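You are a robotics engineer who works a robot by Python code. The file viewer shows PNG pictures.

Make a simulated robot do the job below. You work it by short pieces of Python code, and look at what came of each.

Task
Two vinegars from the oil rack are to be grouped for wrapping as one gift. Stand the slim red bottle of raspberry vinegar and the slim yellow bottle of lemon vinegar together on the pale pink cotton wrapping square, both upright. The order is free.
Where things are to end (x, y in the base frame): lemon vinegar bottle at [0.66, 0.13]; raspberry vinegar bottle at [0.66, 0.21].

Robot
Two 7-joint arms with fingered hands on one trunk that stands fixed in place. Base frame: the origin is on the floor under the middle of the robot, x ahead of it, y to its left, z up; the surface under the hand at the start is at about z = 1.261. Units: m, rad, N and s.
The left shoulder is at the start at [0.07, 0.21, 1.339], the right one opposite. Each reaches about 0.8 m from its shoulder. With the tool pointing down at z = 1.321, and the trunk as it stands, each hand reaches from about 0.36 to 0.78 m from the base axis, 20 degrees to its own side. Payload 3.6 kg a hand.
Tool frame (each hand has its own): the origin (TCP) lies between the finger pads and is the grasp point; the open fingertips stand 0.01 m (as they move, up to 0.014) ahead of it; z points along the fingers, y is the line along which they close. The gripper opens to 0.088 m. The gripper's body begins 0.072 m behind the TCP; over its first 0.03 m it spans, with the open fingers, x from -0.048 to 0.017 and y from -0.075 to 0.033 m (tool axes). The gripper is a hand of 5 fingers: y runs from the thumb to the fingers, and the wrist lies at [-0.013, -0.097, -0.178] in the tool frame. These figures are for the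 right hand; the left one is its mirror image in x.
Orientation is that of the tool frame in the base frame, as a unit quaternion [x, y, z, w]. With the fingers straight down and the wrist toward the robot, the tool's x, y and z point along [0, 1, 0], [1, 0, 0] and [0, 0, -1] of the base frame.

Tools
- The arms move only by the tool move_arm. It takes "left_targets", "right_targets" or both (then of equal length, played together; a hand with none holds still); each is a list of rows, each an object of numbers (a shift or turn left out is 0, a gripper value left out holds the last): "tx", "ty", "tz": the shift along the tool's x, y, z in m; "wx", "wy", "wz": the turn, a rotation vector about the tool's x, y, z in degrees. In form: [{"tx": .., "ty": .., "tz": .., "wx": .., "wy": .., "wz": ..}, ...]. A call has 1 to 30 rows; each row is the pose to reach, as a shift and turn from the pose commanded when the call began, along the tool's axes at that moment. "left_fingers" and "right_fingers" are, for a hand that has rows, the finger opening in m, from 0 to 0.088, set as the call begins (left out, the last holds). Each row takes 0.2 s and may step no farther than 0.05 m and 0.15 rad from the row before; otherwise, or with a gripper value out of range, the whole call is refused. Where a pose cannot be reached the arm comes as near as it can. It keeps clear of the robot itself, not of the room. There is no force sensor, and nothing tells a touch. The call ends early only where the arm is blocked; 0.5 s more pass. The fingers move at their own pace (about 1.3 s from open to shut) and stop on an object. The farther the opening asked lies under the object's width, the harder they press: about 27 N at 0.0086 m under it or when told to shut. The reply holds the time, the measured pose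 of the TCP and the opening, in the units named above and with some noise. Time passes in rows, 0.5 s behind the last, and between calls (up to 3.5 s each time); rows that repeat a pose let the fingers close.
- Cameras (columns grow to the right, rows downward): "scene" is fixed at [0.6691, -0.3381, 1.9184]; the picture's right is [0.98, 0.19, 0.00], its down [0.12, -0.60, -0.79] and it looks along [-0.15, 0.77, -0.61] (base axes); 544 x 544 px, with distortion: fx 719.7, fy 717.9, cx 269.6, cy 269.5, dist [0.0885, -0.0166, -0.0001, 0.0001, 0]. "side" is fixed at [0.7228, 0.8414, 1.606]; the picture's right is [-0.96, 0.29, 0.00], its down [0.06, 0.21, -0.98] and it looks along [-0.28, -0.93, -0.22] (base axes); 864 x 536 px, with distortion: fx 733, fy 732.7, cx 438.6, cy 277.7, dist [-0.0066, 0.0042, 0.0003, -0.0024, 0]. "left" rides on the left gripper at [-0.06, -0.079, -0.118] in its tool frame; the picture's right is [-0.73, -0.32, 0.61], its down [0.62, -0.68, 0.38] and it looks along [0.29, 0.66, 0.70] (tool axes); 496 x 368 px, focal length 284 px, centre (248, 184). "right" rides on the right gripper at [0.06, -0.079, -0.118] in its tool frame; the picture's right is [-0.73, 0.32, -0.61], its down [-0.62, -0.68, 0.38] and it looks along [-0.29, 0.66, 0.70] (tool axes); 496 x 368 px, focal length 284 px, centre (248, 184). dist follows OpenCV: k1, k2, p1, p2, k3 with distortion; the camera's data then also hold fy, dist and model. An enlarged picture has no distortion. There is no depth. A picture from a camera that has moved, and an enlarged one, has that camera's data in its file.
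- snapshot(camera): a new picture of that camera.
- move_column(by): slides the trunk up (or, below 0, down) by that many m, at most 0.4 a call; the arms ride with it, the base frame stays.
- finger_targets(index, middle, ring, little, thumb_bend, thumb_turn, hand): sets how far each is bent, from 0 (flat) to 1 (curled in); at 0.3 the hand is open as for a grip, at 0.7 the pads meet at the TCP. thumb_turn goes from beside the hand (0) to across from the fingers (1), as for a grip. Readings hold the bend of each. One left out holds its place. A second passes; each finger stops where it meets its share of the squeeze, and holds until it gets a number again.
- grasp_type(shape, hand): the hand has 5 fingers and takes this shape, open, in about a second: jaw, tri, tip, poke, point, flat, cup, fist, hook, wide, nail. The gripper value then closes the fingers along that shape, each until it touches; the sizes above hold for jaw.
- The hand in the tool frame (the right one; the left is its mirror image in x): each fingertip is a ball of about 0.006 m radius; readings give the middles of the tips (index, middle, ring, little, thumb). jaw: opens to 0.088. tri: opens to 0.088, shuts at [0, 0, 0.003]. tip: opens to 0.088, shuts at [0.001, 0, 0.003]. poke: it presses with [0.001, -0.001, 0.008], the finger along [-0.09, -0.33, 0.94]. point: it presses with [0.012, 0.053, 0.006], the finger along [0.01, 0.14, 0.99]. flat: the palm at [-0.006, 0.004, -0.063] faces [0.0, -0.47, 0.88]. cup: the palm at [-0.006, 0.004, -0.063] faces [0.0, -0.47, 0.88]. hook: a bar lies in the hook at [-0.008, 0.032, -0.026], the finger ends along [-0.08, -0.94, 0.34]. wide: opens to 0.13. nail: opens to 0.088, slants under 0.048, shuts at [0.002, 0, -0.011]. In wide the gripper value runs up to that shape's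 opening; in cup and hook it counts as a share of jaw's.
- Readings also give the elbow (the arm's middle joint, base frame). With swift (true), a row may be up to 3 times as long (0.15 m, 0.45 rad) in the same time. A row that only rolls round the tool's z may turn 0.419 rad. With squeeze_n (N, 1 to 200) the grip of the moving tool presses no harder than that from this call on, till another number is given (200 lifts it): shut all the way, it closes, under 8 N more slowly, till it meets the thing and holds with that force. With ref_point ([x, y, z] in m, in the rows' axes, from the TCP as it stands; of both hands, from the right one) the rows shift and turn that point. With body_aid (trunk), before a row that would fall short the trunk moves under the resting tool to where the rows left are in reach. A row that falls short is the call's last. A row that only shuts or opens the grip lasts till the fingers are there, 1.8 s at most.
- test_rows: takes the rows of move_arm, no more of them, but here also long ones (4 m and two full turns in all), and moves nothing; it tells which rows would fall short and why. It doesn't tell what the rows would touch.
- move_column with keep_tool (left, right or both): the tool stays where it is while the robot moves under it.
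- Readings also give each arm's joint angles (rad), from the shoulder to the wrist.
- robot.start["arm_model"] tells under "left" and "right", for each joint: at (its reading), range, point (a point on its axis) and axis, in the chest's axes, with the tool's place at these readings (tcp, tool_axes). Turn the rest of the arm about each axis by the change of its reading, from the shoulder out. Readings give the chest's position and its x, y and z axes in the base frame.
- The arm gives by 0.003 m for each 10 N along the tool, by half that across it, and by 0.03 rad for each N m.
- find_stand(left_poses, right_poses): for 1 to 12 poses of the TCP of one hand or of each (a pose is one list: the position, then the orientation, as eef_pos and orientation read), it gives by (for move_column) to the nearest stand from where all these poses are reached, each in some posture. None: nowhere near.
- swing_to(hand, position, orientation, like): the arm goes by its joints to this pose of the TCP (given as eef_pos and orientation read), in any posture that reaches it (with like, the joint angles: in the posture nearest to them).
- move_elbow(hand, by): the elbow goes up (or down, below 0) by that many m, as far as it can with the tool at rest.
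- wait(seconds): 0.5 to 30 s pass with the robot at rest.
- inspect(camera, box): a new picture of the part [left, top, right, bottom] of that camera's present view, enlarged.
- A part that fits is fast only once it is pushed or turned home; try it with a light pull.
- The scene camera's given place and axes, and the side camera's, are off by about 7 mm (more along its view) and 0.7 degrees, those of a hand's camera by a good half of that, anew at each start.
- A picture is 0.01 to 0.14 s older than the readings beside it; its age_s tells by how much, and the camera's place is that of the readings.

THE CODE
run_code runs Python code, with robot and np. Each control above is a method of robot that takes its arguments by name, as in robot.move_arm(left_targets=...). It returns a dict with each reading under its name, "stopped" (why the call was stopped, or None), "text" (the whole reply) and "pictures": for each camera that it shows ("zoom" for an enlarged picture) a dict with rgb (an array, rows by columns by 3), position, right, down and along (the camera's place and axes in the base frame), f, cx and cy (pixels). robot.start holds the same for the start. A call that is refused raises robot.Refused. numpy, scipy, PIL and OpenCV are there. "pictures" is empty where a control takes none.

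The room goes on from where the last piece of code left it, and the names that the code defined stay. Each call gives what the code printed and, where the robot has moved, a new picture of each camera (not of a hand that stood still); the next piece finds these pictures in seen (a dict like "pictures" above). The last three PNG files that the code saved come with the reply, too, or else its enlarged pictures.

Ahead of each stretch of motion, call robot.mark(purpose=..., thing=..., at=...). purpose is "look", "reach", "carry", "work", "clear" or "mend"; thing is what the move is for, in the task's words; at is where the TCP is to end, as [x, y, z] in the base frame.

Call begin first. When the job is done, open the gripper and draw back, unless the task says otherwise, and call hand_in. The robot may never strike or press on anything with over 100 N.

Request:
begin()

```text
The code runs in /workdir/runs/start0.
t: 0.0
left_eef_pos: [0.3781, 0.3433, 1.4718]
left_orientation: [0.707, 0.707, -0.001, 0.001]
left_width: 0.0876
left_shape: jaw
left_bend: [0.3, 0.3, 0.3, 0.3, 0.3, 0.97]
left_fingertips: [[-0.0053, 0.049, 0.0013], [0.0089, 0.0499, 0.0028], [0.0229, 0.0497, -0.0001], [0.0359, 0.0475, -0.0161], [0.0001, -0.0498, 0.0008]]
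left_joint angles: [0.37, 2.255, 0.241, 1.876, 2.183, -1.302, 0.401]
left_elbow: [0.0217, 0.4441, 1.5334]
right_eef_pos: [0.5253, -0.0453, 1.5145]
right_orientation: [0.708, 0.706, -0.001, -0.001]
right_width: 0.0875
right_shape: jaw
right_bend: [0.3, 0.3, 0.3, 0.3, 0.3, 0.97]
right_fingertips: [[0.0052, 0.0491, 0.0022], [-0.0089, 0.0502, 0.0034], [-0.0223, 0.0506, 0.0], [-0.036, 0.0481, -0.0151], [0.0002, -0.0503, 0.0004]]
right_joint angles: [2.599, 0.244, -2.004, 1.21, -1.1, 1.41, -2.295]
right_elbow: [0.238, -0.2592, 1.594]
trunk travel left (down, up): [-0.875, 0.065]
chest position: [0.0027, 0.0029, 1.3396]
chest axes: [[1.0, -0.0002, -0.0018], [0.0002, 1.0, -0.0011], [0.0018, 0.0011, 1.0]]
at 0 s; pictures: scene, right, left, side
```

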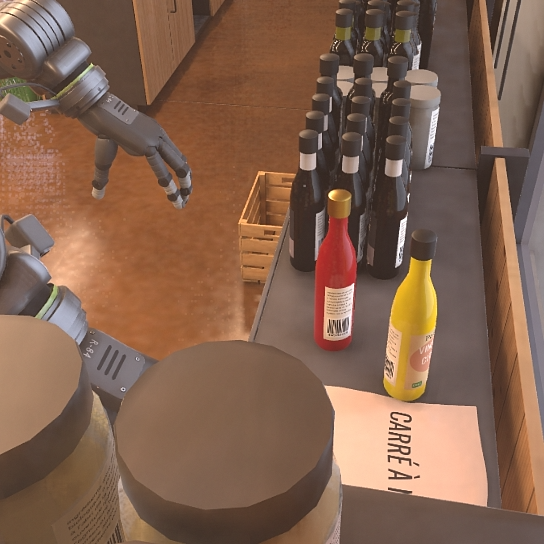

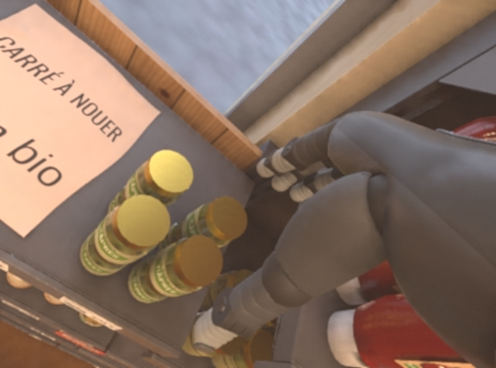

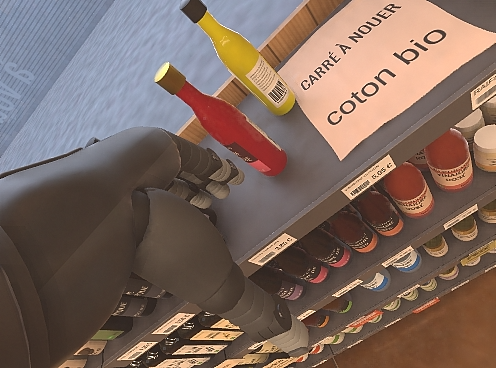

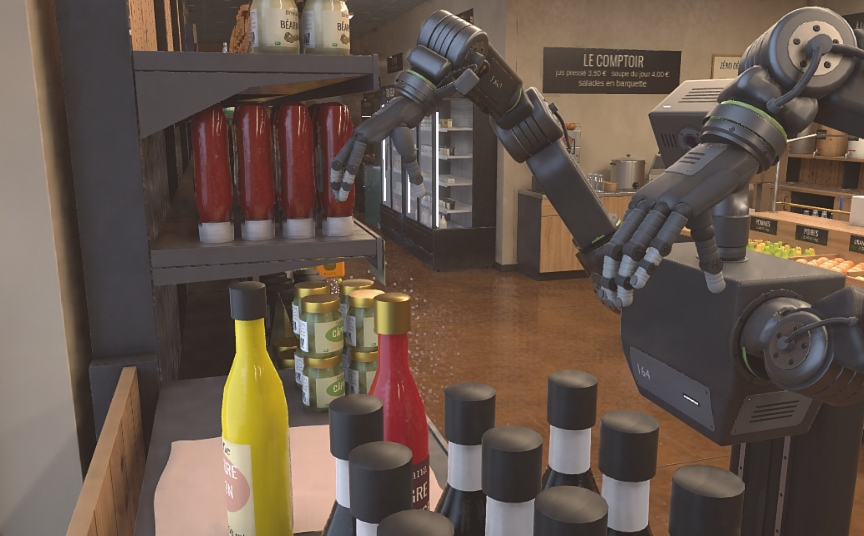

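```python
import numpy as np, json
from PIL import Image
S=robot.start
print(S.keys())
for k,v in S['pictures'].items():
    print(k,{a:(b if a!='rgb' else b.shape) for a,b in v.items()})
print(json.dumps(S['arm_model'],default=str))
r=robot.inspect(camera='scene',box=[270,170,480,420])
print({a:(b if a!='rgb' else b.shape) for a,b in r['pictures']['zoom'].items()})
Z={}
Z['scene1']=r['pictures']['zoom']
r=robot.inspect(camera='left',box=[130,0,330,190]);Z['left1']=r['pictures']['zoom']
r=robot.inspect(camera='side',box=[170,260,480,536]);Z['side1']=r['pictures']['zoom']
for k in Z: Image.fromarray(Z[k]['rgb']).save(k+'.png'); print(k,{a:(b if a!='rgb' else b.shape) for a,b in Z[k].items()})
```

```text
dict_keys(['stopped', 'text', 't', 'left_eef_pos', 'left_orientation', 'left_width', 'left_shape', 'left_bend', 'left_fingertips', 'left_joint angles', 'left_elbow', 'right_eef_pos', 'right_orientation', 'right_width', 'right_shape', 'right_bend', 'right_fingertips', 'right_joint angles', 'right_elbow', 'trunk travel left (down, up)', 'chest position', 'chest axes', 'pictures', 'arm_model'])
scene {'position': array([ 0.6691, -0.3381,  1.9184]), 'right': array([0.9818, 0.19  , 0.    ]), 'down': array([ 0.1168, -0.6035, -0.7888]), 'along': array([-0.1499,  0.7744, -0.6147]), 'f': 719.7, 'cx': 269.6, 'cy': 269.5, 'fy': 717.9, 'dist': array([ 0.0885, -0.0166, -0.0001,  0.0001,  0.    ]), 'model': 'radial', 'age_s': 0.071, 'rgb': (544, 544, 3)}
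right {'position': array([0.4479, 0.0157, 1.6345]), 'right': array([ 0.3221, -0.7262,  0.6074]), 'down': array([-0.6827, -0.6227, -0.3823]), 'along': array([ 0.6558, -0.2916, -0.6963]), 'f': 283.7, 'cx': 248.0, 'cy': 184.0, 'age_s': 0.019, 'rgb': (368, 496, 3)}
left {'position': array([0.2976, 0.2827, 1.5889]), 'right': array([-0.3229, -0.7267, -0.6064]), 'down': array([-0.6815,  0.6231, -0.3839]), 'along': array([ 0.6567,  0.2893, -0.6964]), 'f': 283.7, 'cx': 248.0, 'cy': 184.0, 'age_s': 0.043, 'rgb': (368, 496, 3)}
side {'position': array([0.7228, 0.8414, 1.606 ]), 'right': array([-0.9579,  0.2871,  0.    ]), 'down': array([ 0.0629,  0.2097, -0.9757]), 'along': array([-0.2801, -0.9347, -0.219 ]), 'f': 733.0, 'cx': 438.6, 'cy': 277.7, 'fy': 732.7, 'dist': array([-0.0066,  0.0042,  0.0003, -0.0024,  0.    ]), 'model': 'radial', 'age_s': 0.052, 'rgb': (536, 864, 3)}
{"left": {"at": [0.37036, 2.25549, 0.24103, 1.87536, 2.18306, -1.30167, 0.40177], "range": [[-1.15192, 2.96706], [-0.40143, 2.56563], [-2.56563, 2.56563], [0.03491, 2.51327], [-2.86234, 2.86234], [-1.41372, 1.41372], [-3.00197, 3.00197]], "point": [[0.0676, 0.1409, 0.0004], [0.0676, 0.2088, 0.0005], [0.0464, 0.28, 0.0548], [0.0214, 0.4418, 0.1968], [0.1032, 0.4269, 0.248], [0.275, 0.3523, 0.3122], [0.3083, 0.3523, 0.2683]], "axis": [[0.0, -1.0, -0.0011], [0.9315, -0.0004, 0.3637], [0.23, -0.7739, -0.59], [0.496, 0.6149, -0.6132], [-0.8678, 0.3767, -0.3241], [-0.311, -0.9204, -0.2371], [-0.6044, -0.001, 0.7967]], "slides": [false, false, false, false, false, false, false], "tcp": [0.3725, 0.3399, 0.1346], "tool_axes": [[-0.0007, 1.0, 0.0008], [1.0, 0.0006, 0.0032], [0.0032, 0.0008, -1.0]]}, "right": {"at": [2.59949, 0.2447, -2.00434, 1.21004, -1.10043, 1.41023, -2.29528], "range": [[-1.15192, 2.96706], [-0.40143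, 2.56563], [-2.56563, 2.56563], [0.03491, 2.51327], [-2.86234, 2.86234], [-1.41372, 1.41372], [-3.00197, 3.00197]], "point": [[0.0676, -0.1438, 0.0001], [0.0676, -0.2118, 0.0], [0.1135, -0.2341, 0.0766], [0.2345, -0.2607, 0.2544], [0.3009, -0.2076, 0.3024], [0.4234, -0.0615, 0.3557], [0.4566, -0.0614, 0.3118]], "axis": [[0.0, -1.0, -0.0011], [0.8576, 0.0006, -0.5143], [0.499, -0.2432, 0.8318], [-0.726, 0.4069, 0.5545], [0.619, 0.738, 0.2689], [-0.5963, 0.6643, -0.4507], [0.6036, 0.0009, -0.7973]], "slides": [false, false, false, false, false, false, false], "tcp": [0.5207, -0.0486, 0.1781], "tool_axes": [[0.0012, 1.0, 0.002], [1.0, -0.0012, 0.0022], [0.0023, 0.002, -1.0]]}}
{'position': array([ 0.6691, -0.3381,  1.9184]), 'right': array([0.9818, 0.19  , 0.    ]), 'down': array([ 0.1168, -0.6035, -0.7888]), 'along': array([-0.1499,  0.7744, -0.6147]), 'f': 1566.6, 'cx': 44.2, 'cy': 216.7, 'age_s': 0.071, 'rgb': (544, 544, 3)}
scene1 {'position': array([ 0.6691, -0.3381,  1.9184]), 'right': array([0.9818, 0.19  , 0.    ]), 'down': array([ 0.1168, -0.6035, -0.7888]), 'along': array([-0.1499,  0.7744, -0.6147]), 'f': 1566.6, 'cx': 44.2, 'cy': 216.7, 'age_s': 0.071, 'rgb': (544, 544, 3)}
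left1 {'position': array([0.2976, 0.2827, 1.5889]), 'right': array([-0.3229, -0.7267, -0.6064]), 'down': array([-0.6815,  0.6231, -0.3839]), 'along': array([ 0.6567,  0.2893, -0.6964]), 'f': 549.6, 'cx': 282.9, 'cy': 356.4, 'age_s': 0.043, 'rgb': (368, 496, 3)}
side1 {'position': array([0.7228, 0.8414, 1.606 ]), 'right': array([-0.9579,  0.2871,  0.    ]), 'down': array([ 0.0629,  0.2097, -0.9757]), 'along': array([-0.2801, -0.9347, -0.219 ]), 'f': 1425.8, 'cx': 652.1, 'cy': 34.5, 'age_s': 0.052, 'rgb': (538, 864, 3)}
at 0 s; pictures: scene1.png, left1.png, side1.png
```

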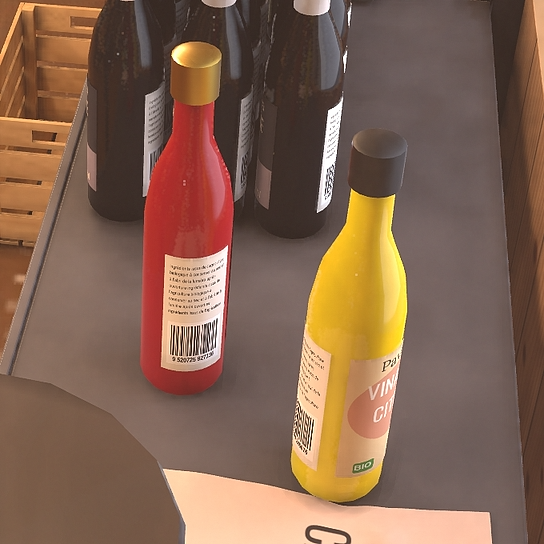

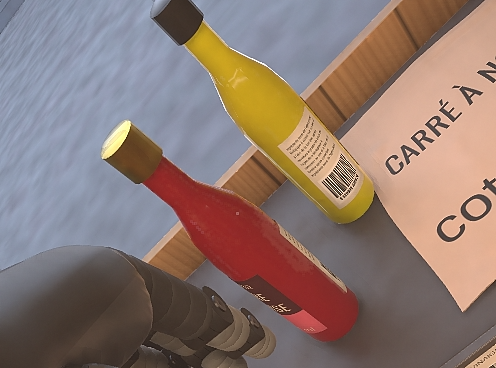

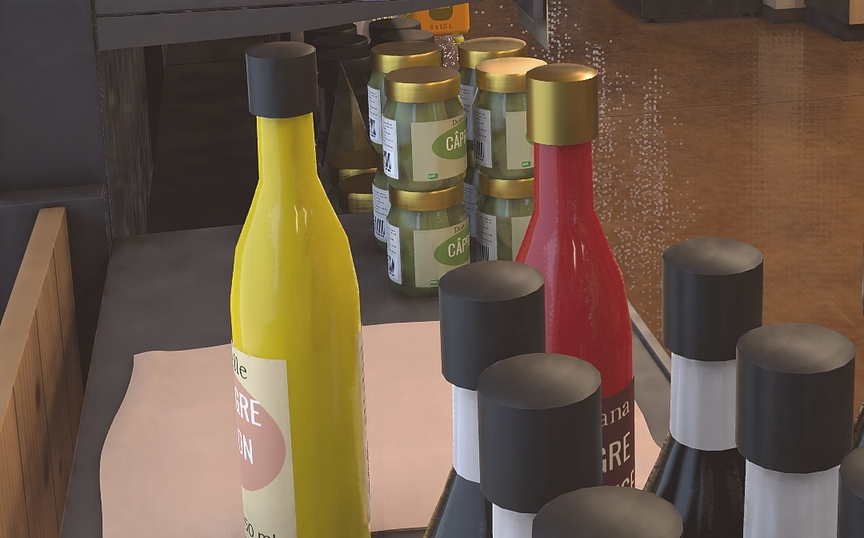

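```python
import cv2
def ray(c,u,v):
    if 'dist' in c and c.get('dist') is not None:
        K=np.array([[c['f'],0,c['cx']],[0,c.get('fy',c['f']),c['cy']],[0,0,1]])
        x,y=cv2.undistortPoints(np.array([[[u,v]]],float),K,np.array(c['dist'],float))[0,0]
    else:
        x,y=(u-c['cx'])/c['f'],(v-c['cy'])/c['f']
    d=x*np.array(c['right'])+y*np.array(c['down'])+np.array(c['along'])
    return np.array(c['position']),d/np.linalg.norm(d)
def tri(obs):
    A=np.zeros((3,3));b=np.zeros(3);rs=[ray(*o) for o in obs]
    for p,d in rs:
        M=np.eye(3)-np.outer(d,d);A+=M;b+=M@p
    X=np.linalg.solve(A,b)
    return X.round(4),[round(float(np.linalg.norm(np.cross(X-p,d))),4) for p,d in rs]
def onz(c,u,v,z):
    p,d=ray(c,u,v);return (p+d*(z-p[2])/d[2]).round(4)
def proj(c,X):
    X=np.atleast_2d(X)-np.array(c['position'])
    P=np.stack([X@np.array(c['right']),X@np.array(c['down']),X@np.array(c['along'])],1)
    K=np.array([[c['f'],0,c['cx']],[0,c.get('fy',c['f']),c['cy']],[0,0,1]])
    d=np.array(c['dist'],float) if c.get('dist') is not None else np.zeros(5)
    return cv2.projectPoints(P.astype(float),np.zeros(3),np.zeros(3),K,d)[0][:,0]
P=S['pictures']
print('red cap',tri([(Z['scene1'],196,55),(Z['left1'],117,140),(Z['side1'],562,72)]))
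print('red cap s+s',tri([(Z['scene1'],196,55),(Z['side1'],562,72)]))
print('yel cap',tri([(Z['scene1'],379,143),(Z['side1'],281,49)]))
print('yel cap',tri([(Z['scene1'],379,143),(Z['side1'],281,49),(Z['left1'],165,2)]))
# cloth corners
print('corner far +y',tri([(P['scene'],477,406),(P['left'],279,73)]))
print('corner -y far',tri([(P['side'],172,442),(P['right'],160,111)]))
for n,(c,u,v) in dict(a=(P['left'],340,160),b=(P['left'],279,73),c=(P['right'],160,111),d=(P['right'],24,237),e=(P['right'],37,4),f=(P['scene'],477,406),g=(P['side'],172,442),h=(P['left'],496,41)).items():
    print(n,onz(c,u,v,1.261))
r=robot.inspect(camera='left',box=[240,0,496,190]);Z['left2']=r['pictures']['zoom']
r=robot.inspect(camera='scene',box=[270,60,470,290]);Z['scene2']=r['pictures']['zoom']
r=robot.inspect(camera='side',box=[560,90,800,330]);Z['side2']=r['pictures']['zoom']
for k in ['left2','scene2','side2']: Image.fromarray(Z[k]['rgb']).save(k+'.png')
```

```text
red cap (array([0.613 , 0.3635, 1.4802]), [0.0014, 0.0029, 0.0023])
red cap s+s (array([0.6135, 0.3623, 1.482 ]), [0.0009, 0.0009])
yel cap (array([0.7084, 0.2982, 1.4826]), [0.0018, 0.0018])
yel cap (array([0.7079, 0.2984, 1.4804]), [0.0029, 0.0025, 0.0037])
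corner far +y (array([0.795, 0.27 , 1.256]), [0.0103, 0.0103])
corner -y far (array([0.7891, 0.0604, 1.2636]), [0.0029, 0.0029])
a [0.5299 0.2831 1.261 ]
b [0.7731 0.2646 1.261 ]
c [0.7954 0.0603 1.261 ]
d [0.5299 0.0652 1.261 ]
e [0.7983 0.2812 1.261 ]
f [0.8002 0.2778 1.261 ]
g [0.7872 0.0593 1.261 ]
h [0.5255 0.0732 1.261 ]
at 0 s; pictures: left2.png, scene2.png, side2.png
```

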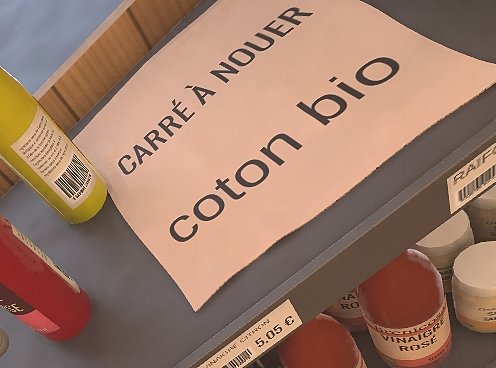

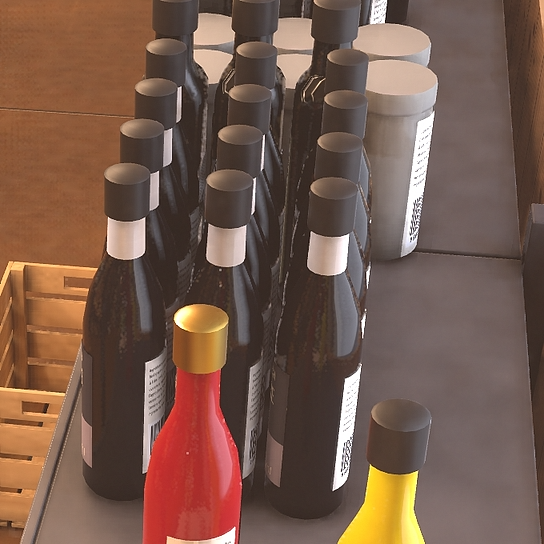

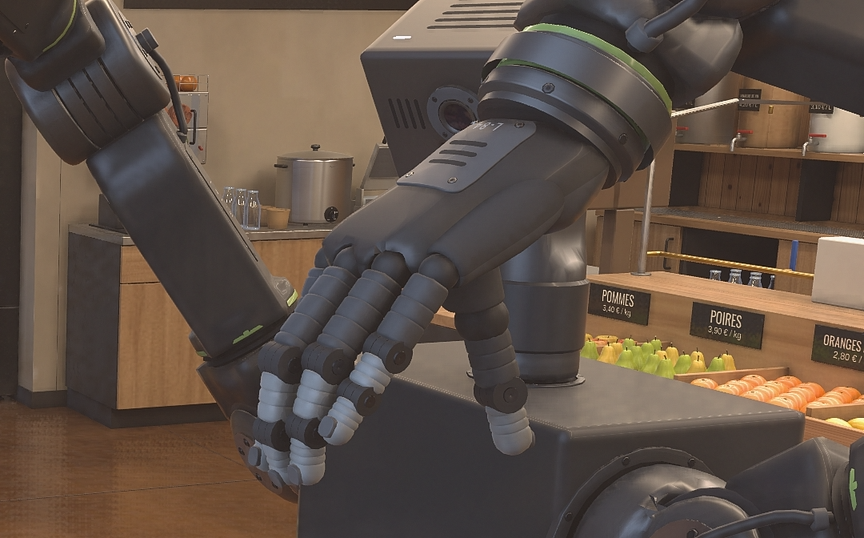

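```python
from scipy.spatial.transform import Rotation as Rot, Slerp
from scipy.optimize import least_squares
for n,(uv,uv2) in dict(d1=((128,173),(573,380)),d2=((229,180),(470,391)),d3=((334,188),(356,403))).items():
    print(n,tri([(Z['scene2'],*uv),(P['side'],*uv2)]))
print('edge',onz(P['left'],250,262,1.261),onz(P['left'],470,90,1.261),onz(P['scene'],250,340,1.261),onz(P['scene'],288,215,1.261))
print('jar',tri([(P['right'],143,219),(P['side'],366,296)]),tri([(P['right'],170,170),(P['side'],320,300)]))
AM=S['arm_model']['left']
q0=np.array(AM['at']);rng=np.array(AM['range'])
def fk(q,chest=np.array(S['chest position']),axes=np.array(S['chest axes']).T):
    R=np.eye(3);t=np.zeros(3);pts=[]
    for i in range(7):
        p=np.array(AM['point'][i]);a=np.array(AM['axis'][i]);a=a/np.linalg.norm(a)
        pts.append(R@p+t)
        Ri=Rot.from_rotvec(a*(q[i]-q0[i])).as_matrix()
        t=t+R@(p-Ri@p);R=R@Ri
    tcp=R@np.array(AM['tcp'])+t;Rt=R@np.array(AM['tool_axes']).T
    return chest+axes@tcp,axes@Rt,np.array([chest+axes@p for p in pts])
print(fk(q0))
def side(th,pitch=0):
    t=np.radians(th)
    R=np.array([[0,0,-1],[-np.sin(t),np.cos(t),0],[np.cos(t),np.sin(t),0]]).T
    return R@Rot.from_rotvec([0,np.radians(pitch),0]).as_matrix()
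def ik(p,R,qi,dz=0,w=0.01):
    ch=np.array(S['chest position'])+[0,0,dz]
    def f(q):
        a,b,_=fk(q,ch)
        return np.r_[(a-p)*10,Rot.from_matrix(b@R.T).as_rotvec()*2,w*(q-qi)]
    s=least_squares(f,np.clip(qi,rng[:,0]+.01,rng[:,1]-.01),bounds=(rng[:,0],rng[:,1]))
    return s.x,np.linalg.norm(s.fun[:6]),fk(s.x,ch)[2]
np.set_printoptions(precision=3,suppress=True,linewidth=160)
rs=np.random.RandomState(0)
for th in [0,10,20]:
    print('theta',th)
    for k in range(8):
        qi=q0 if k==0 else rng[:,0]+rs.rand(7)*(rng[:,1]-rng[:,0])
        q,e,pts=ik(np.array([0.715,0.30,1.365]),side(th),qi)
        if e<0.01: print(q,round(e,4),'elbow',pts[3],'wrist',pts[5])
```

```text
d1 (array([0.5554, 0.5217, 1.4726]), [0.0003, 0.0003])
d2 (array([0.6117, 0.5227, 1.4734]), [0.0005, 0.0005])
d3 (array([0.6687, 0.5232, 1.474 ]), [0.0012, 0.0012])
edge [0.4876 0.468  1.261 ] [0.4955 0.1301 1.261 ] [0.5122 0.3363 1.261 ] [0.5107 0.6394 1.261 ]
jar (array([ 0.5607, -0.0091,  1.3905]), [0.0011, 0.0011]) (array([ 6.1780e-01, -1.3000e-03,  1.3923e+00]), [0.002, 0.002])
(array([0.37551026, 0.34287356, 1.47315561]), array([[-4.98560000e-04,  1.00000588e+00,  1.40016000e-03],
       [ 1.00000102e+00,  4.03520000e-04, -3.00640000e-04],
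       [-2.98740000e-04,  1.39934000e-03, -1.00000664e+00]]), array([[0.0703289 , 0.14378692, 1.33972333],
       [0.07034266, 0.21168703, 1.33974864],
       [0.04925464, 0.282951  , 1.39400848],
       [0.0245426 , 0.4449122 , 1.5358755 ],
       [0.10643178, 0.43005216, 1.58694465],
       [0.27833242, 0.35548842, 1.65091747],
       [0.3115534 , 0.35543347, 1.60695753]]))
theta 0
[ 1.982  0.647 -2.149  1.556 -2.845  1.414  0.303] 0.001 elbow [0.315 0.377 1.429] wrist [0.537 0.203 1.352]
[ 1.165  0.619 -0.912  1.556 -0.296 -1.414  2.75 ] 0.0005 elbow [0.319 0.371 1.252] wrist [0.537 0.203 1.352]
[ 1.982  0.647 -2.148  1.555  0.296 -1.414 -2.839] 0.0007 elbow [0.315 0.377 1.429] wrist [0.537 0.203 1.353]
[ 0.928 -0.401  0.437  1.556 -0.994 -0.678  1.741] 0.0006 elbow [0.316 0.103 1.189] wrist [0.537 0.203 1.352]
[ 0.928 -0.401  0.437  1.556 -0.995 -0.678  1.742] 0.0003 elbow [0.316 0.103 1.189] wrist [0.537 0.203 1.352]
theta 10
[ 0.912 -0.267  0.201  1.441 -1.249 -0.907  2.149] 0.0001 elbow [0.323 0.136 1.18 ] wrist [0.557 0.174 1.352]
[ 0.936 -0.352  0.313  1.44   1.813  0.818 -1.026] 0.0002 elbow [0.321 0.114 1.189] wrist [0.557 0.174 1.352]
theta 20
[ 1.018 -0.401  0.371  1.278  1.466  0.909 -0.769] 0.0001 elbow [0.328 0.102 1.212] wrist [0.581 0.148 1.352]
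[ 1.011  0.091 -0.347  1.279 -1.025 -1.414  2.494] 0.0004 elbow [0.345 0.23  1.2  ] wrist [0.581 0.148 1.352]
[ 1.011  0.091 -0.346  1.279 -1.026 -1.414  2.494] 0.0004 elbow [0.345 0.23  1.2  ] wrist [0.581 0.148 1.352]
[ 0.994 -0.335  0.265  1.278  1.565  0.982 -0.774] 0.0001 elbow [0.331 0.118 1.204] wrist [0.581 0.148 1.352]
[ 0.97  -0.117 -0.049  1.278  1.849  1.21  -0.739] 0.0002 elbow [0.338 0.174 1.192] wrist [0.581 0.148 1.352]
at 0 s; pictures: none, as the robot has not moved
```

```python
def swivel_ik(p,R,sw,qi,dz=0):
    ch=np.array(S['chest position'])+[0,0,dz]
    def f(q):
        a,b,pts=fk(q,ch)
        s,e,w=pts[1],pts[3],pts[5]
        n=(w-s)/np.linalg.norm(w-s);l=np.cross([0,0,1],n);l/=np.linalg.norm(l);u=np.cross(n,l)
        ang=np.arctan2((e-s)@u,(e-s)@l)
        return np.r_[(a-p)*10,Rot.from_matrix(b@R.T).as_rotvec()*2,(ang-np.radians(sw)+np.pi)%(2*np.pi)-np.pi]
    s=least_squares(f,qi)
    return s.x,np.linalg.norm(s.fun),fk(s.x,ch)[2]
for dz in [0,0.06]:
  for th,pt in [(-30,0),(0,0),(0,20),(10,20),(0,35),(10,35),(0,50),(-15,50)]:
    print('dz',dz,'th',th,'pitch',pt, side(th,pt)[:,2])
    qi=np.array([2.3,0.5,-2.3,1.5,0.6,-1.3,-2.6])
    for sw in [75,45,15,-15,-45,-75]:
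        q,e,pts=swivel_ik(np.array([0.712,0.298,1.375]),side(th,pt),sw,qi,dz);qi=q
        qq=(q+np.pi)%(2*np.pi)-np.pi
        print('   ',sw,qq,round(e,3),'elb',pts[3],'OK' if np.all((qq>rng[:,0])&(qq<rng[:,1])) else '')
```

```text
K
dz 0 th 0 pitch 20 [ 0.94   0.    -0.342]
    75 [ 2.455  0.158 -2.926  1.497  1.154 -0.873 -2.847] 0.0 elb [0.285 0.254 1.557] 
    45 [ 2.301  0.472 -2.483  1.497  0.89  -1.184 -3.067] 0.0 elb [0.295 0.335 1.51 ] 
    15 [ 1.967  0.676 -1.904  1.497  0.584 -1.429  2.939] 0.0 elb [0.311 0.382 1.43 ] 
    -15 [ 1.523  0.674 -1.228  1.497  0.227 -1.573  2.605] 0.0 elb [0.327 0.382 1.337] 
    -45 [ 1.192  0.468 -0.651  1.497 -0.156 -1.587  2.243] 0.0 elb [0.341 0.334 1.257] 
    -75 [ 1.041  0.153 -0.209  1.497 -0.52  -1.465  1.9  ] 0.0 elb [0.347 0.253 1.211] 
dz 0 th 10 pitch 20 [ 0.925  0.163 -0.342]
    75 [ 2.386  0.107 -2.876  1.38   1.312 -1.052 -2.916] 0.0 elb [0.3   0.237 1.543] 
    45 [ 2.229  0.392 -2.423  1.38   0.966 -1.361 -3.068] 0.0 elb [0.314 0.311 1.5  ] 
    15 [ 1.924  0.569 -1.866  1.38   0.587 -1.599  2.973] 0.0 elb [0.33  0.354 1.426] 
    -15 [ 1.54   0.564 -1.244  1.38   0.157 -1.724  2.656] 0.0 elb [0.344 0.352 1.341] 
    -45 [ 1.242  0.38  -0.693  1.38  -0.293 -1.7    2.315] 0.0 elb [0.354 0.308 1.267] 
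    -75 [ 1.092  0.091 -0.244  1.38  -0.708 -1.537  2.017] 0.0 elb [0.355 0.233 1.224] 
dz 0 th 0 pitch 35 [ 0.819  0.    -0.574]
    75 [ 2.456  0.144 -2.915  1.339  1.58  -0.85   2.889] 0.0 elb [0.285 0.249 1.558] 
    45 [ 2.312  0.426 -2.454  1.339  1.209 -1.176  2.821] 0.0 elb [0.297 0.322 1.517] OK
    15 [ 2.013  0.605 -1.884  1.339  0.845 -1.459  2.645] 0.0 elb [0.316 0.363 1.446] 
    -15 [ 1.63   0.603 -1.245  1.339  0.44  -1.658  2.381] 0.0 elb [0.338 0.363 1.365] 
    -45 [ 1.334  0.422 -0.678  1.339 -0.008 -1.73   2.056] 0.0 elb [0.355 0.321 1.294] 
    -75 [ 1.192  0.137 -0.218  1.339 -0.456 -1.653  1.732] 0.0 elb [0.364 0.247 1.254] 
dz 0 th 10 pitch 35 [ 0.807  0.142 -0.574]
    75 [ 2.382  0.096 -2.871  1.212  1.656 -1.047  2.9  ] 0.0 elb [0.301 0.233 1.542] 
    45 [ 2.239  0.349 -2.401  1.212  1.242 -1.348  2.861] 0.0 elb [0.315 0.298 1.506] OK
    15 [ 1.97   0.502 -1.851  1.212  0.828 -1.609  2.706] 0.0 elb [0.334 0.335 1.442] 
    -15 [ 1.641  0.497 -1.253  1.212  0.368 -1.78   2.454] 0.0 elb [0.352 0.333 1.369] 
    -45 [ 1.379  0.335 -0.708  1.212 -0.131 -1.816  2.145] 0.0 elb [0.365 0.295 1.305] 
    -75 [ 1.245  0.078 -0.242  1.212 -0.615 -1.705  1.857] 0.0 elb [0.37  0.229 1.268] 
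dz 0 th 0 pitch 50 [ 0.643  0.    -0.766]
    75 [ 2.385  0.116 -2.899  1.079  1.953 -1.001  2.367] 0.0 elb [0.301 0.24  1.542] 
    45 [ 2.26   0.346 -2.415  1.079  1.486 -1.271  2.411] 0.0 elb [0.312 0.298 1.511] OK
    15 [ 2.021  0.487 -1.861  1.079  1.052 -1.532  2.329] 0.0 elb [0.33  0.331 1.456] 
    -15 [ 1.726  0.485 -1.267  1.079  0.592 -1.733  2.143] 0.0 elb [0.35  0.33  1.392] 
    -45 [ 1.489  0.342 -0.715  1.079  0.089 -1.825  1.88 ] 0.0 elb [0.367 0.297 1.337] 
    -75 [ 1.367  0.11  -0.232  1.079 -0.423 -1.779  1.603] 0.0 elb [0.375 0.239 1.306] 
dz 0 th -15 pitch 50 [ 0.621 -0.166 -0.766]
    75 [ 2.471  0.176 -2.963  1.22   1.989 -0.725  2.184] 0.0 elb [0.281 0.26  1.559] 
    45 [ 2.349  0.442 -2.488  1.219  1.515 -1.025  2.255] 0.0 elb [0.29  0.327 1.523] OK
    15 [ 2.077  0.614 -1.912  1.219  1.12  -1.32   2.173] 0.0 elb [0.308 0.366 1.46 ] OK
    -15 [ 1.721  0.619 -1.267  1.219  0.717 -1.563  1.986] 0.0 elb [0.332 0.367 1.388] 
    -45 [ 1.441  0.456 -0.685  1.219  0.272 -1.708  1.718] 0.0 elb [0.354 0.33  1.325] 
    -75 [ 1.309  0.193 -0.205  1.219 -0.2   -1.72   1.41 ] 0.0 elb [0.37  0.265 1.289] 
dz 0.06 th -30 pitch 0 [ 0.866 -0.5    0.   ]
    75 [ 2.303  0.341 -3.095  1.643 -0.128 -0.909 -1.754] 0.0 elb [0.305 0.313 1.572] 
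    45 [ 2.194  0.701 -2.669  1.643 -0.156 -0.853 -2.257] 0.0 elb [0.283 0.399 1.52 ] 
    15 [ 1.794  0.963 -1.999  1.643 -0.142 -0.793 -2.786] 0.0 elb [0.265 0.448 1.432] OK
    -15 [ 1.14   0.952 -1.087  1.643 -0.086 -0.747  2.936] 0.0 elb [0.257 0.447 1.329] OK
    -45 [ 0.764  0.679 -0.439  1.643  0.    -0.73   2.352] 0.0 elb [0.26  0.395 1.24 ] OK
    -75 [ 0.668  0.317 -0.022  1.643  0.086 -0.747  1.769] 0.0 elb [0.274 0.307 1.189] OK
dz 0.06 th 0 pitch 0 [1. 0. 0.]
    75 [ 2.23   0.161 -2.935  1.564  0.682 -1.179 -2.195] 0.0 elb [0.328 0.255 1.563] 
    45 [ 2.075  0.488 -2.501  1.564  0.413 -1.376 -2.529] 0.0 elb [0.326 0.34  1.514] OK
    15 [ 1.728  0.704 -1.92   1.564  0.101 -1.473 -2.897] 0.0 elb [0.32  0.389 1.429] 
    -15 [ 1.256  0.705 -1.227  1.564 -0.225 -1.449  3.009] 0.0 elb [0.312 0.39  1.331] 
    -45 [ 0.908  0.49  -0.644  1.564 -0.523 -1.31   2.653] 0.0 elb [0.304 0.341 1.246] OK
    -75 [ 0.752  0.163 -0.209  1.564 -0.771 -1.082  2.332] 0.0 elb [0.299 0.256 1.197] OK
dz 0.06 th 0 pitch 20 [ 0.94   0.    -0.342]
    75 [ 2.347  0.16  -2.931  1.535  1.023 -0.918 -2.673] 0.0 elb [0.307 0.255 1.592] 
    45 [ 2.193  0.481 -2.493  1.534  0.779 -1.21  -2.935] 0.0 elb [0.311 0.338 1.544] OK
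    15 [ 1.851  0.692 -1.912  1.534  0.484 -1.43   3.04 ] 0.0 elb [0.317 0.386 1.461] 
    -15 [ 1.392  0.691 -1.227  1.534  0.141 -1.545  2.687] 0.0 elb [0.322 0.386 1.364] 
    -45 [ 1.051  0.48  -0.647  1.535 -0.22  -1.53   2.318] 0.0 elb [0.325 0.338 1.281] 
    -75 [ 0.898  0.159 -0.209  1.535 -0.554 -1.389  1.973] 0.0 elb [0.326 0.254 1.233] OK
dz 0.06 th 10 pitch 20 [ 0.925  0.163 -0.342]
    75 [ 2.285  0.105 -2.885  1.418  1.215 -1.071 -2.759] 0.0 elb [0.32  0.237 1.579] 
    45 [ 2.128  0.399 -2.437  1.418  0.884 -1.373 -2.942] 0.0 elb [0.328 0.314 1.534] OK
    15 [ 1.816  0.584 -1.881  1.418  0.513 -1.597  3.075] 0.0 elb [0.336 0.358 1.457] 
    -15 [ 1.419  0.583 -1.252  1.418  0.092 -1.702  2.743] 0.0 elb [0.34  0.357 1.368] 
    -45 [ 1.11   0.395 -0.697  1.419 -0.34  -1.658  2.396] 0.0 elb [0.34  0.313 1.291] 
    -75 [ 0.955  0.101 -0.25   1.419 -0.734 -1.48   2.099] 0.0 elb [0.336 0.235 1.246] 
dz 0.06 th 0 pitch 35 [ 0.819  0.    -0.574]
    75 [ 2.372  0.149 -2.921  1.409  1.425 -0.837  3.092] 0.0 elb [0.303 0.251 1.598] 
    45 [ 2.224  0.446 -2.468  1.409  1.097 -1.166  2.968] 0.0 elb [0.31  0.328 1.555] OK
    15 [ 1.91   0.636 -1.895  1.409  0.758 -1.443  2.754] 0.0 elb [0.322 0.372 1.478] 
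    -15 [ 1.5    0.635 -1.24   1.409  0.372 -1.629  2.463] 0.0 elb [0.334 0.371 1.391] 
    -45 [ 1.188  0.443 -0.668  1.409 -0.053 -1.685  2.121] 0.0 elb [0.343 0.327 1.315] 
    -75 [ 1.042  0.146 -0.216  1.409 -0.472 -1.594  1.787] 0.0 elb [0.347 0.25  1.271] 
dz 0.06 th 10 pitch 35 [ 0.807  0.142 -0.574]
    75 [ 2.304  0.1   -2.88   1.286  1.55  -1.018  3.072] 0.0 elb [0.316 0.235 1.584] 
    45 [ 2.157  0.368 -2.418  1.286  1.162 -1.33   2.998] 0.0 elb [0.327 0.304 1.544] OK
    15 [ 1.873  0.534 -1.865  1.286  0.765 -1.593  2.816] 0.0 elb [0.339 0.344 1.474] 
    -15 [ 1.52   0.531 -1.256  1.286  0.319 -1.759  2.541] 0.0 elb [0.349 0.343 1.394] 
    -45 [ 1.24   0.36  -0.706  1.286 -0.163 -1.784  2.216] 0.0 elb [0.355 0.302 1.325] 
    -75 [ 1.097  0.09  -0.246  1.286 -0.626 -1.661  1.918] 0.0 elb [0.356 0.232 1.285] 
dz 0.06 th 0 pitch 50 [ 0.643  0.    -0.766]
    75 [ 2.328  0.127 -2.907  1.189  1.836 -0.927  2.544] 0.0 elb [0.311 0.244 1.589] 
    45 [ 2.195  0.38  -2.432  1.189  1.397 -1.225  2.56 ] 0.0 elb [0.32  0.308 1.553] OK
    15 [ 1.931  0.537 -1.872  1.189  0.988 -1.502  2.447] 0.0 elb [0.333 0.345 1.49 ] 
    -15 [ 1.601  0.536 -1.261  1.189  0.548 -1.71   2.233] 0.0 elb [0.348 0.344 1.417] 
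    -45 [ 1.338  0.377 -0.702  1.189  0.062 -1.8    1.944] 0.0 elb [0.36  0.307 1.354] 
    -75 [ 1.207  0.123 -0.228  1.189 -0.43  -1.745  1.645] 0.0 elb [0.366 0.243 1.318] 
dz 0.06 th -15 pitch 50 [ 0.621 -0.166 -0.766]
    75 [ 2.407  0.189 -2.968  1.32   1.794 -0.652  2.413] 0.0 elb [0.294 0.264 1.605] 
    45 [ 2.278  0.475 -2.502  1.32   1.378 -0.978  2.42 ] 0.0 elb [0.299 0.337 1.564] OK
    15 [ 1.982  0.662 -1.918  1.32   1.023 -1.283  2.289] 0.0 elb [0.312 0.379 1.494] OK
    -15 [ 1.586  0.666 -1.249  1.32   0.649 -1.526  2.068] 0.0 elb [0.328 0.38  1.413] 
    -45 [ 1.283  0.485 -0.66   1.32   0.23  -1.666  1.773] 0.0 elb [0.345 0.339 1.342] 
    -75 [ 1.147  0.201 -0.191  1.32  -0.214 -1.669  1.444] 0.0 elb [0.357 0.268 1.302]
at 0 s; pictures: none, as the robot has not moved
```

```python
keys=dict(Lp=[0.708,0.298,1.447],Lup=[0.68,0.30,1.51],Lq=[0.66,0.13,1.447],Rp=[0.613,0.363,1.447],Rq=[0.66,0.21,1.447])
for dz in [0,0.06]:
  for th,pt in [(-20,50),(-35,50),(-50,50),(-35,60),(-50,60),(-65,60),(-65,75)]:
    print('dz',dz,'th',th,'pitch',pt)
    for k,p in keys.items():
        out=''
        for sw in [45,15]:
            q,e,pts=swivel_ik(np.array(p),side(th,pt),sw,np.array([2.2,0.6,-2.2,1.2,1.6,-1.0,1.8]),dz)
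            qq=(q+np.pi)%(2*np.pi)-np.pi
            m=np.min(np.minimum(qq-rng[:,0],rng[:,1]-qq))
            out+=f'  {np.round(qq,2)} e{e:.2f} m{m:.2f}'
        if k in('Lp','Lup','Lq'):print('  ',k,out)
```

```text
dz 0 th -20 pitch 50
   Lp   [ 2.43  0.41 -2.49  1.08  1.71 -1.03  1.97] e0.00 m0.07  [ 2.19  0.57 -1.92  1.08  1.27 -1.3   1.95] e0.00 m0.12
   Lup   [ 2.54  0.39 -2.5   1.02  1.81 -1.12  1.85] e0.00 m0.07  [ 2.32  0.54 -1.93  1.02  1.36 -1.38  1.86] e0.00 m0.04
   Lq   [ 2.43  0.24 -2.22  1.27  1.57 -1.3   2.33] e0.00 m0.11  [ 2.14  0.36 -1.7   1.27  1.16 -1.61  2.27] e0.00 m-0.20
dz 0 th -35 pitch 50
   Lp   [ 2.47  0.47 -2.57  1.1   1.93 -0.82  1.63] e0.00 m-0.00  [ 2.24  0.64 -1.99  1.1   1.46 -1.09  1.67] e0.00 m0.32
   Lup   [ 2.58  0.45 -2.58  1.04  2.05 -0.93  1.52] e0.00 m-0.02  [ 2.36  0.61 -2.01  1.04  1.56 -1.19  1.59] e0.00 m0.23
   Lq   [ 2.5   0.33 -2.29  1.37  1.64 -1.05  2.13] e0.00 m0.27  [ 2.18  0.47 -1.75  1.37  1.26 -1.38  2.09] e0.00 m0.03
dz 0 th -50 pitch 50
   Lp   [ 2.46  0.5  -2.62  1.01  2.31 -0.72  1.12] e0.00 m-0.05  [ 2.24  0.67 -2.03  1.01  1.75 -0.95  1.27] e0.00 m0.46
   Lup   [ 2.56  0.47 -2.64  0.95  2.41 -0.85  1.05] e0.00 m-0.08  [ 2.37  0.64 -2.07  0.95  1.85 -1.06  1.21] e0.00 m0.35
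   Lq   [ 2.53  0.39 -2.38  1.38  1.82 -0.81  1.81] e0.00 m0.19  [ 2.22  0.56 -1.82  1.38  1.41 -1.15  1.83] e0.00 m0.26
dz 0 th -35 pitch 60
   Lp   [ 2.39  0.39 -2.5   0.89  1.98 -1.03  1.43] e0.00 m0.06  [ 2.19  0.52 -1.94  0.89  1.49 -1.25  1.48] e0.00 m0.16
   Lup   [ 2.48  0.36 -2.51  0.8   2.07 -1.15  1.33] e0.00 m0.06  [ 2.31  0.48 -1.95  0.8   1.57 -1.35  1.38] e0.00 m0.06
   Lq   [ 2.44  0.25 -2.26  1.18  1.76 -1.21  1.9 ] e0.00 m0.20  [ 2.17  0.37 -1.73  1.18  1.33 -1.51  1.89] e0.00 m-0.09
dz 0 th -50 pitch 60
   Lp   [ 2.39  0.43 -2.55  0.84  2.25 -0.93  1.03] e0.00 m0.02  [ 2.21  0.56 -1.98  0.84  1.72 -1.13  1.14] e0.00 m0.29
   Lup   [ 2.47  0.39 -2.56  0.75  2.33 -1.07  0.96] e0.00 m0.00  [ 2.32  0.51 -2.01  0.75  1.8  -1.24  1.06] e0.00 m0.17
   Lq   [ 2.48  0.32 -2.32  1.23  1.9  -1.01  1.62] e0.00 m0.24  [ 2.2   0.46 -1.78  1.23  1.46 -1.31  1.65] e0.00 m0.10
dz 0 th -65 pitch 60
   Lp   [ 2.31  0.43 -2.56  0.67  2.58 -0.97  0.57] e0.00 m0.00  [ 2.17  0.53 -2.    0.67  2.02 -1.1   0.7 ] e0.00 m0.31
   Lup   [ 2.39  0.38 -2.58  0.54  2.63 -1.14  0.54] e0.00 m-0.01  [ 2.27  0.47 -2.03  0.54  2.08 -1.24  0.65] e0.00 m0.17
   Lq   [ 2.49  0.36 -2.39  1.2   2.15 -0.86  1.22] e0.00 m0.18  [ 2.22  0.51 -1.83  1.2   1.66 -1.14  1.34] e0.00 m0.27
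dz 0 th -65 pitch 75
   Lp   [ 2.14  0.13  2.77  0.19 -2.81 -1.26  0.31] e0.00 m-0.20  [ 2.14  0.13  2.75  0.19 -2.79 -1.26  0.31] e0.00 m-0.18
   Lup   [ 2.26  0.13  2.74  0.19 -2.8  -1.36  0.31] e0.06 m-0.17  [ 2.26  0.13  2.74  0.19 -2.8  -1.36  0.31] e0.06 m-0.17
   Lq   [ 2.41  0.23 -2.3   0.97  2.07 -1.15  1.08] e0.00 m0.26  [ 2.19  0.34 -1.77  0.97  1.59 -1.39  1.15] e0.00 m0.03
dz 0.06 th -20 pitch 50
   Lp   [ 2.4   0.47 -2.52  1.24  1.56 -0.95  2.16] e0.00 m0.05  [ 2.12  0.65 -1.93  1.24  1.17 -1.26  2.09] e0.00 m0.16
   Lup   [ 2.54  0.46 -2.53  1.25  1.68 -1.03  2.05] e0.00 m0.03  [ 2.26  0.65 -1.95  1.25  1.27 -1.34  2.01] e0.00 m0.08
   Lq   [ 2.38  0.28 -2.25  1.42  1.47 -1.25  2.5 ] e0.00 m0.16  [ 2.06  0.41 -1.74  1.42  1.1  -1.59  2.4 ] e0.00 m-0.17
dz 0.06 th -35 pitch 50
   Lp   [ 2.44  0.53 -2.59  1.26  1.74 -0.72  1.83] e0.00 m-0.02  [ 2.16  0.73 -2.    1.26  1.33 -1.03  1.82] e0.00 m0.38
   Lup   [ 2.58  0.52 -2.62  1.26  1.89 -0.8   1.71] e0.00 m-0.05  [ 2.32  0.72 -2.03  1.26  1.45 -1.12  1.74] e0.00 m0.30
   Lq   [ 2.44  0.37 -2.33  1.51  1.5  -0.99  2.31] e0.00 m0.24  [ 2.1   0.53 -1.78  1.51  1.16 -1.35  2.22] e0.00 m0.07
dz 0.06 th -50 pitch 50
   Lp   [ 2.43  0.56 -2.64  1.19  2.15 -0.57  1.27] e0.00 m-0.08  [ 2.18  0.76 -2.04  1.19  1.61 -0.85  1.41] e0.00 m0.52
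   Lup   [ 2.58  0.55 -2.68  1.19  2.27 -0.68  1.19] e0.00 m-0.12  [ 2.34  0.75 -2.09  1.19  1.72 -0.95  1.36] e0.00 m0.46
   Lq   [ 2.48  0.43 -2.41  1.53  1.62 -0.73  2.02] e0.00 m0.16  [ 2.14  0.62 -1.84  1.53  1.28 -1.1   1.96] e0.00 m0.32
dz 0.06 th -35 pitch 60
   Lp   [ 2.37  0.46 -2.53  1.1   1.85 -0.91  1.61] e0.00 m0.04  [ 2.13  0.62 -1.95  1.1   1.39 -1.19  1.63] e0.00 m0.23
   Lup   [ 2.51  0.45 -2.55  1.08  1.95 -1.01  1.52] e0.00 m0.02  [ 2.27  0.62 -1.97  1.08  1.48 -1.28  1.56] e0.00 m0.14
   Lq   [ 2.4   0.3  -2.29  1.35  1.65 -1.13  2.06] e0.00 m0.28  [ 2.09  0.44 -1.76  1.35  1.25 -1.46  2.02] e0.00 m-0.05
dz 0.06 th -50 pitch 60
   Lp   [ 2.38  0.5  -2.58  1.06  2.12 -0.77  1.19] e0.00 m-0.01  [ 2.15  0.67 -1.99  1.06  1.61 -1.03  1.28] e0.00 m0.38
   Lup   [ 2.51  0.48 -2.61  1.05  2.21 -0.88  1.12] e0.00 m-0.04  [ 2.29  0.66 -2.03  1.05  1.7  -1.13  1.23] e0.00 m0.28
   Lq   [ 2.44  0.37 -2.35  1.39  1.75 -0.91  1.79] e0.00 m0.21  [ 2.13  0.52 -1.8   1.39  1.36 -1.25  1.79] e0.00 m0.16
dz 0.06 th -65 pitch 60
   Lp   [ 2.33  0.51 -2.6   0.93  2.5  -0.77  0.65] e0.00 m-0.03  [ 2.13  0.66 -2.01  0.93  1.91 -0.96  0.84] e0.00 m0.45
   Lup   [ 2.47  0.5  -2.64  0.92  2.55 -0.89  0.64] e0.00 m-0.07  [ 2.27  0.65 -2.06  0.92  1.98 -1.07  0.82] e0.00 m0.34
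   Lq   [ 2.45  0.41 -2.42  1.37  1.99 -0.73  1.38] e0.00 m0.15  [ 2.14  0.58 -1.85  1.37  1.54 -1.06  1.46] e0.00 m0.35
dz 0.06 th -65 pitch 75
   Lp   [ 2.27  0.41 -2.51  0.77  2.27 -0.99  0.65] e0.00 m0.05  [ 2.1   0.52 -1.95  0.77  1.74 -1.17  0.75] e0.00 m0.24
   Lup   [ 2.38  0.39 -2.54  0.74  2.33 -1.11  0.61] e0.00 m0.03  [ 2.22  0.51 -1.98  0.74  1.8  -1.28  0.71] e0.00 m0.13
   Lq   [ 2.38  0.3  -2.33  1.19  1.96 -1.02  1.23] e0.00 m0.24  [ 2.12  0.43 -1.79  1.19  1.5  -1.31  1.29] e0.00 m0.10
at 0 s; pictures: none, as the robot has not moved
```

```python
from scipy.interpolate import CubicSpline, PchipInterpolator
def rows_from(p0,R0,poses):
    out=[]
    for p,R in poses:
        t=R0.T@(np.array(p)-p0);w=np.degrees(Rot.from_matrix(R0.T@R).as_rotvec())
        out.append(dict(tx=float(t[0]),ty=float(t[1]),tz=float(t[2]),wx=float(w[0]),wy=float(w[1]),wz=float(w[2])))
    return out
def path(pts,R0,R1,n,rot_end=1.0,ease=True):
    pts=np.array(pts,float);d=np.r_[0,np.cumsum(np.linalg.norm(np.diff(pts,axis=0),axis=1))]
    cs=PchipInterpolator(d,pts,axis=0)
    ss=np.linspace(0,d[-1],400);PP=cs(ss);L=np.r_[0,np.cumsum(np.linalg.norm(np.diff(PP,axis=0),axis=1))]
    sl=Slerp([0,1],Rot.from_matrix([R0,R1]));out=[]
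    for i in range(1,n+1):
        u=i/n;s=(0.8*(3*u*u-2*u**3)+0.2*u) if ease else u
        p=cs(np.interp(s*L[-1],L,ss));out.append((p,sl(min(1,s/rot_end)).as_matrix()))
    return out
rd=[robot.snapshot(camera='left') for _ in range(6)]
for r in rd: print(r.get('left_eef_pos'),r.get('left_orientation'),r.get('t'),r['pictures']['left']['position'])
p0=np.array(S['left_eef_pos']);R0=Rot.from_quat(S['left_orientation']).as_matrix()
Rg=side(-50,60)
for dz in [0,0.06]:
    D=np.array([0,0,dz])
    Lp=np.array([0.708,0.298,1.447]);Lq=np.array([0.66,0.13,1.447]);Rp=np.array([0.613,0.363,1.447]);Rq=np.array([0.66,0.21,1.447])
    ps=path([p0+D,[0.52,0.34,1.53],[0.64,0.33,1.53],Lp-0.05*Rg[:,2],Lp],R0,Rg,10,0.8)
    ps+=path([Lp,Lp+[0,0,0.025],Lq+[0,0,0.025],Lq],Rg,Rg,6)
    ps+=path([Lq,Lq-0.08*Rg[:,2],Rp-0.08*Rg[:,2],Rp],Rg,Rg,7)
    ps+=path([Rp,Rp+[0,0,0.025],Rq+[0,0,0.025],Rq],Rg,Rg,6)
    r=robot.test_rows(left_targets=rows_from(p0+D,R0,ps));print(dz,r['text'],list(r.keys()))
```

```text
None None None [0.298 0.283 1.589]
None None None [0.298 0.283 1.589]
None None None [0.298 0.283 1.589]
None None None [0.298 0.283 1.589]
None None None [0.298 0.283 1.589]
None None None [0.298 0.283 1.589]
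0 left hand would fall short: row 8, 11, 12, 13, 14, 15, 16, 17, 18 (row 8: joint 2 at its end (1 is at the shoulder); short by 0.011 m and 0.0 rad; another posture of the arm reaches the last pose; with body_aid the robot looks for a place from which the rows are in reach)
left fingertips at the last pose, as now bent (base frame): [[0.699, 0.236, 1.448], [0.692, 0.246, 1.44], [0.684, 0.256, 1.436], [0.67, 0.269, 1.443], [0.62, 0.176, 1.446]] ['stopped', 'text', 'left hand would fall short', 'left fingertips at the last pose, as now bent (base frame)', 'pictures']
0.06 left hand would fall short: row 14, 15, 16, 17 (row 14: joint 1, 2, 6 at its end (1 is at the shoulder); short by 0.011 m and 0.0 rad; another posture of the arm reaches the last pose; with body_aid the robot looks for a place from which the rows are in reach)
left fingertips at the last pose, as now bent (base frame): [[0.699, 0.236, 1.388], [0.693, 0.246, 1.38], [0.684, 0.256, 1.376], [0.67, 0.27, 1.383], [0.62, 0.176, 1.386]] ['stopped', 'text', 'left hand would fall short', 'left fingertips at the last pose, as now bent (base frame)', 'pictures']
at 0 s; pictures: scene, side
```

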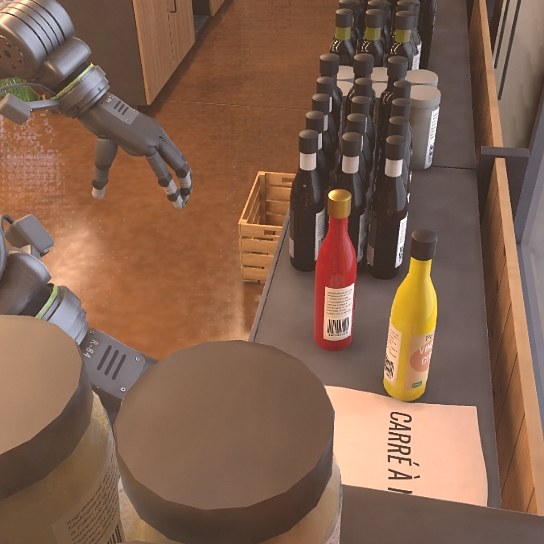

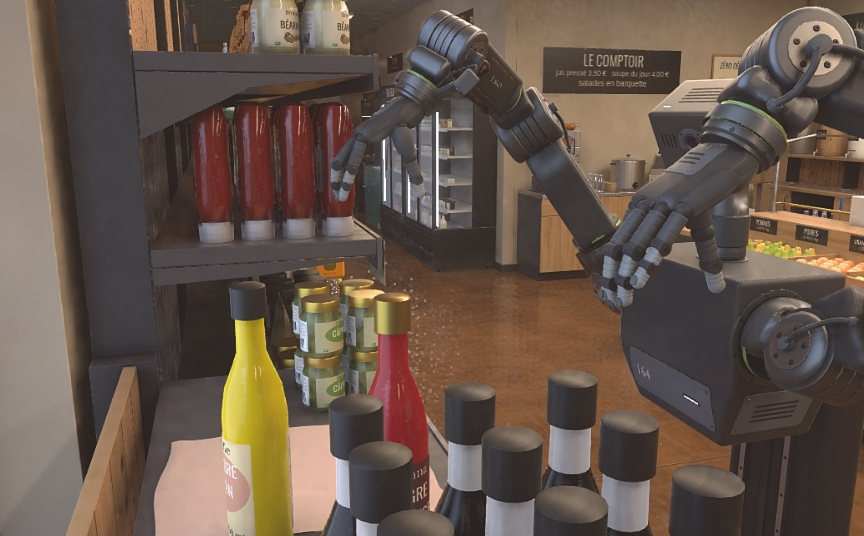

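```python
def best_margin(p,R,dz):
    best=None
    qi=np.array([-0.9,2.5,1.1,1.2,1.6,-1.0,1.5])
    for sw in [50,40,30,20,10,0]:
        q,e,pts=swivel_ik(np.array(p),R,sw,qi,dz);qi=q
        m=np.min(np.minimum(q-rng[:,0],rng[:,1]-q))
        if e<0.01 and (best is None or m>best[0]):best=(round(m,2),sw,q)
    return best
for dz in [0,0.06]:
  for th,pt in [(-50,60),(-65,60),(-80,60),(-90,60),(-65,50),(-80,50),(-90,50),(-80,40)]:
    Rg=side(th,pt);D=np.array([0,0,dz])
    ps=path([p0+D,[0.52,0.34,1.53],[0.64,0.335,1.53],Lp-0.05*Rg[:,2],Lp],R0,Rg,10,0.8)
    ps+=path([Lp,Lp+[0,0,0.025],Lq+[0,0,0.025],Lq],Rg,Rg,6)
    ps+=path([Lq,Lq-0.08*Rg[:,2],Rp-0.08*Rg[:,2],Rp],Rg,Rg,7)
    ps+=path([Rp,Rp+[0,0,0.025],Rq+[0,0,0.025],Rq],Rg,Rg,6)
    r=robot.test_rows(left_targets=rows_from(p0+D,R0,ps))
    print(dz,th,pt,r['text'].split('\n')[0][:150])
    print('     ',[(best_margin(p,Rg,dz) or [None])[0] for p in [Lp-0.05*Rg[:,2],Lp,Lp+[0,0,0.025],Lq+[0,0,.025],Lq,Rq]])
```

```text
0 -50 60 left hand would fall short: row 8, 11, 12, 13, 14, 15, 16, 17, 18 (row 8: joint 2 at its end (1 is at the shoulder); short by 0.011 m and 0.0 rad; ano
      [np.float64(-0.02), np.float64(0.01), np.float64(-0.06), np.float64(-0.15), np.float64(-0.11), np.float64(0.05)]
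0 -65 60 left hand would fall short: row 7, 8, 9, 10, 11, 12, 13, 14, 15, 16, 17, 18 (row 7: joint 2, 6 at its end (1 is at the shoulder); short by 0.015 m and
      [np.float64(-0.21), np.float64(-0.02), np.float64(-0.12), np.float64(-0.1), np.float64(-0.05), np.float64(0.09)]
0 -80 60 left hand would fall short: row 6, 7, 8, 9, 10, 11, 12, 13, 14, 15, 16, 17, 18, 19 (row 6: joint 2, 6 at its end (1 is at the shoulder); short by 0.00
      [None, None, None, np.float64(-0.09), np.float64(-0.04), np.float64(0.08)]
0 -90 60 left hand would fall short: row 6, 7, 8, 9, 10, 11, 12, 13, 14, 15, 16, 17, 18, 19, 20, 21, 28 (row 6: joint 2, 6 at its end (1 is at the shoulder); s
      [None, None, None, np.float64(-0.12), np.float64(-0.07), np.float64(0.04)]
0 -65 50 every row is in reach
      [np.float64(0.05), np.float64(0.09), np.float64(0.03), np.float64(0.01), np.float64(0.05), np.float64(0.17)]
0 -80 50 left hand would fall short: row 7, 8, 9, 10, 11, 12, 13 (row 7: joint 2, 6 at its end (1 is at the shoulder); short by 0.041 m and 0.087 rad; another 
      [None, None, None, np.float64(0.0), np.float64(0.05), np.float64(0.14)]
0 -90 50 left hand would fall short: row 6, 7, 8, 9, 10, 11, 12, 13, 14, 15, 17, 18, 19, 20, 21 (row 6: joint 2, 6 at its end (1 is at the shoulder); short by 
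      [None, None, None, np.float64(-0.04), np.float64(0.01), np.float64(0.09)]
0 -80 40 left hand would fall short: row 7, 8, 9, 11 (row 7: joint 2, 6 at its end (1 is at the shoulder); short by 0.025 m and 0.07 rad; another posture of th
      [None, np.float64(-0.02), None, np.float64(0.08), np.float64(0.11), np.float64(0.2)]
0.06 -50 60 left hand would fall short: row 14, 15, 16, 17 (row 14: joint 1, 2, 6 at its end (1 is at the shoulder); short by 0.011 m and 0.0 rad; another posture
      [np.float64(0.11), np.float64(0.11), np.float64(0.07), np.float64(-0.06), np.float64(-0.04), np.float64(0.12)]
0.06 -65 60 every row is in reach
      [np.float64(0.09), np.float64(0.1), np.float64(0.06), np.float64(-0.01), np.float64(0.02), np.float64(0.16)]
0.06 -80 60 left hand would fall short: row 7, 8 (row 7: joint 2 at its end (1 is at the shoulder); short by 0.005 m and 0.0 rad; another posture of the arm reach
      [None, np.float64(0.02), np.float64(-0.04), np.float64(0.01), np.float64(0.03), np.float64(0.15)]
0.06 -90 60 left hand would fall short: row 7, 8, 9, 10, 11, 12, 13, 18 (row 7: joint 2, 6 at its end (1 is at the shoulder); short by 0.029 m and 0.035 rad; anot
      [None, None, None, np.float64(-0.01), np.float64(0.02), np.float64(0.12)]
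0.06 -65 50 every row is in reach
      [np.float64(0.19), np.float64(0.15), np.float64(0.13), np.float64(0.08), np.float64(0.09), np.float64(0.19)]
0.06 -80 50 every row is in reach
      [np.float64(-0.08), np.float64(0.06), np.float64(0.02), np.float64(0.08), np.float64(0.09), np.float64(0.18)]
0.06 -90 50 left hand would fall short: row 7, 8, 9, 10, 11, 12 (row 7: joint 2, 6 at its end (1 is at the shoulder); short by 0.027 m and 0.052 rad; another post
      [None, None, None, np.float64(0.05), np.float64(0.07), np.float64(0.14)]
0.06 -80 40 every row is in reach
      [np.float64(0.03), np.float64(0.07), np.float64(0.06), np.float64(0.11), np.float64(0.13), np.float64(0.23)]
at 0 s; pictures: scene, side
```

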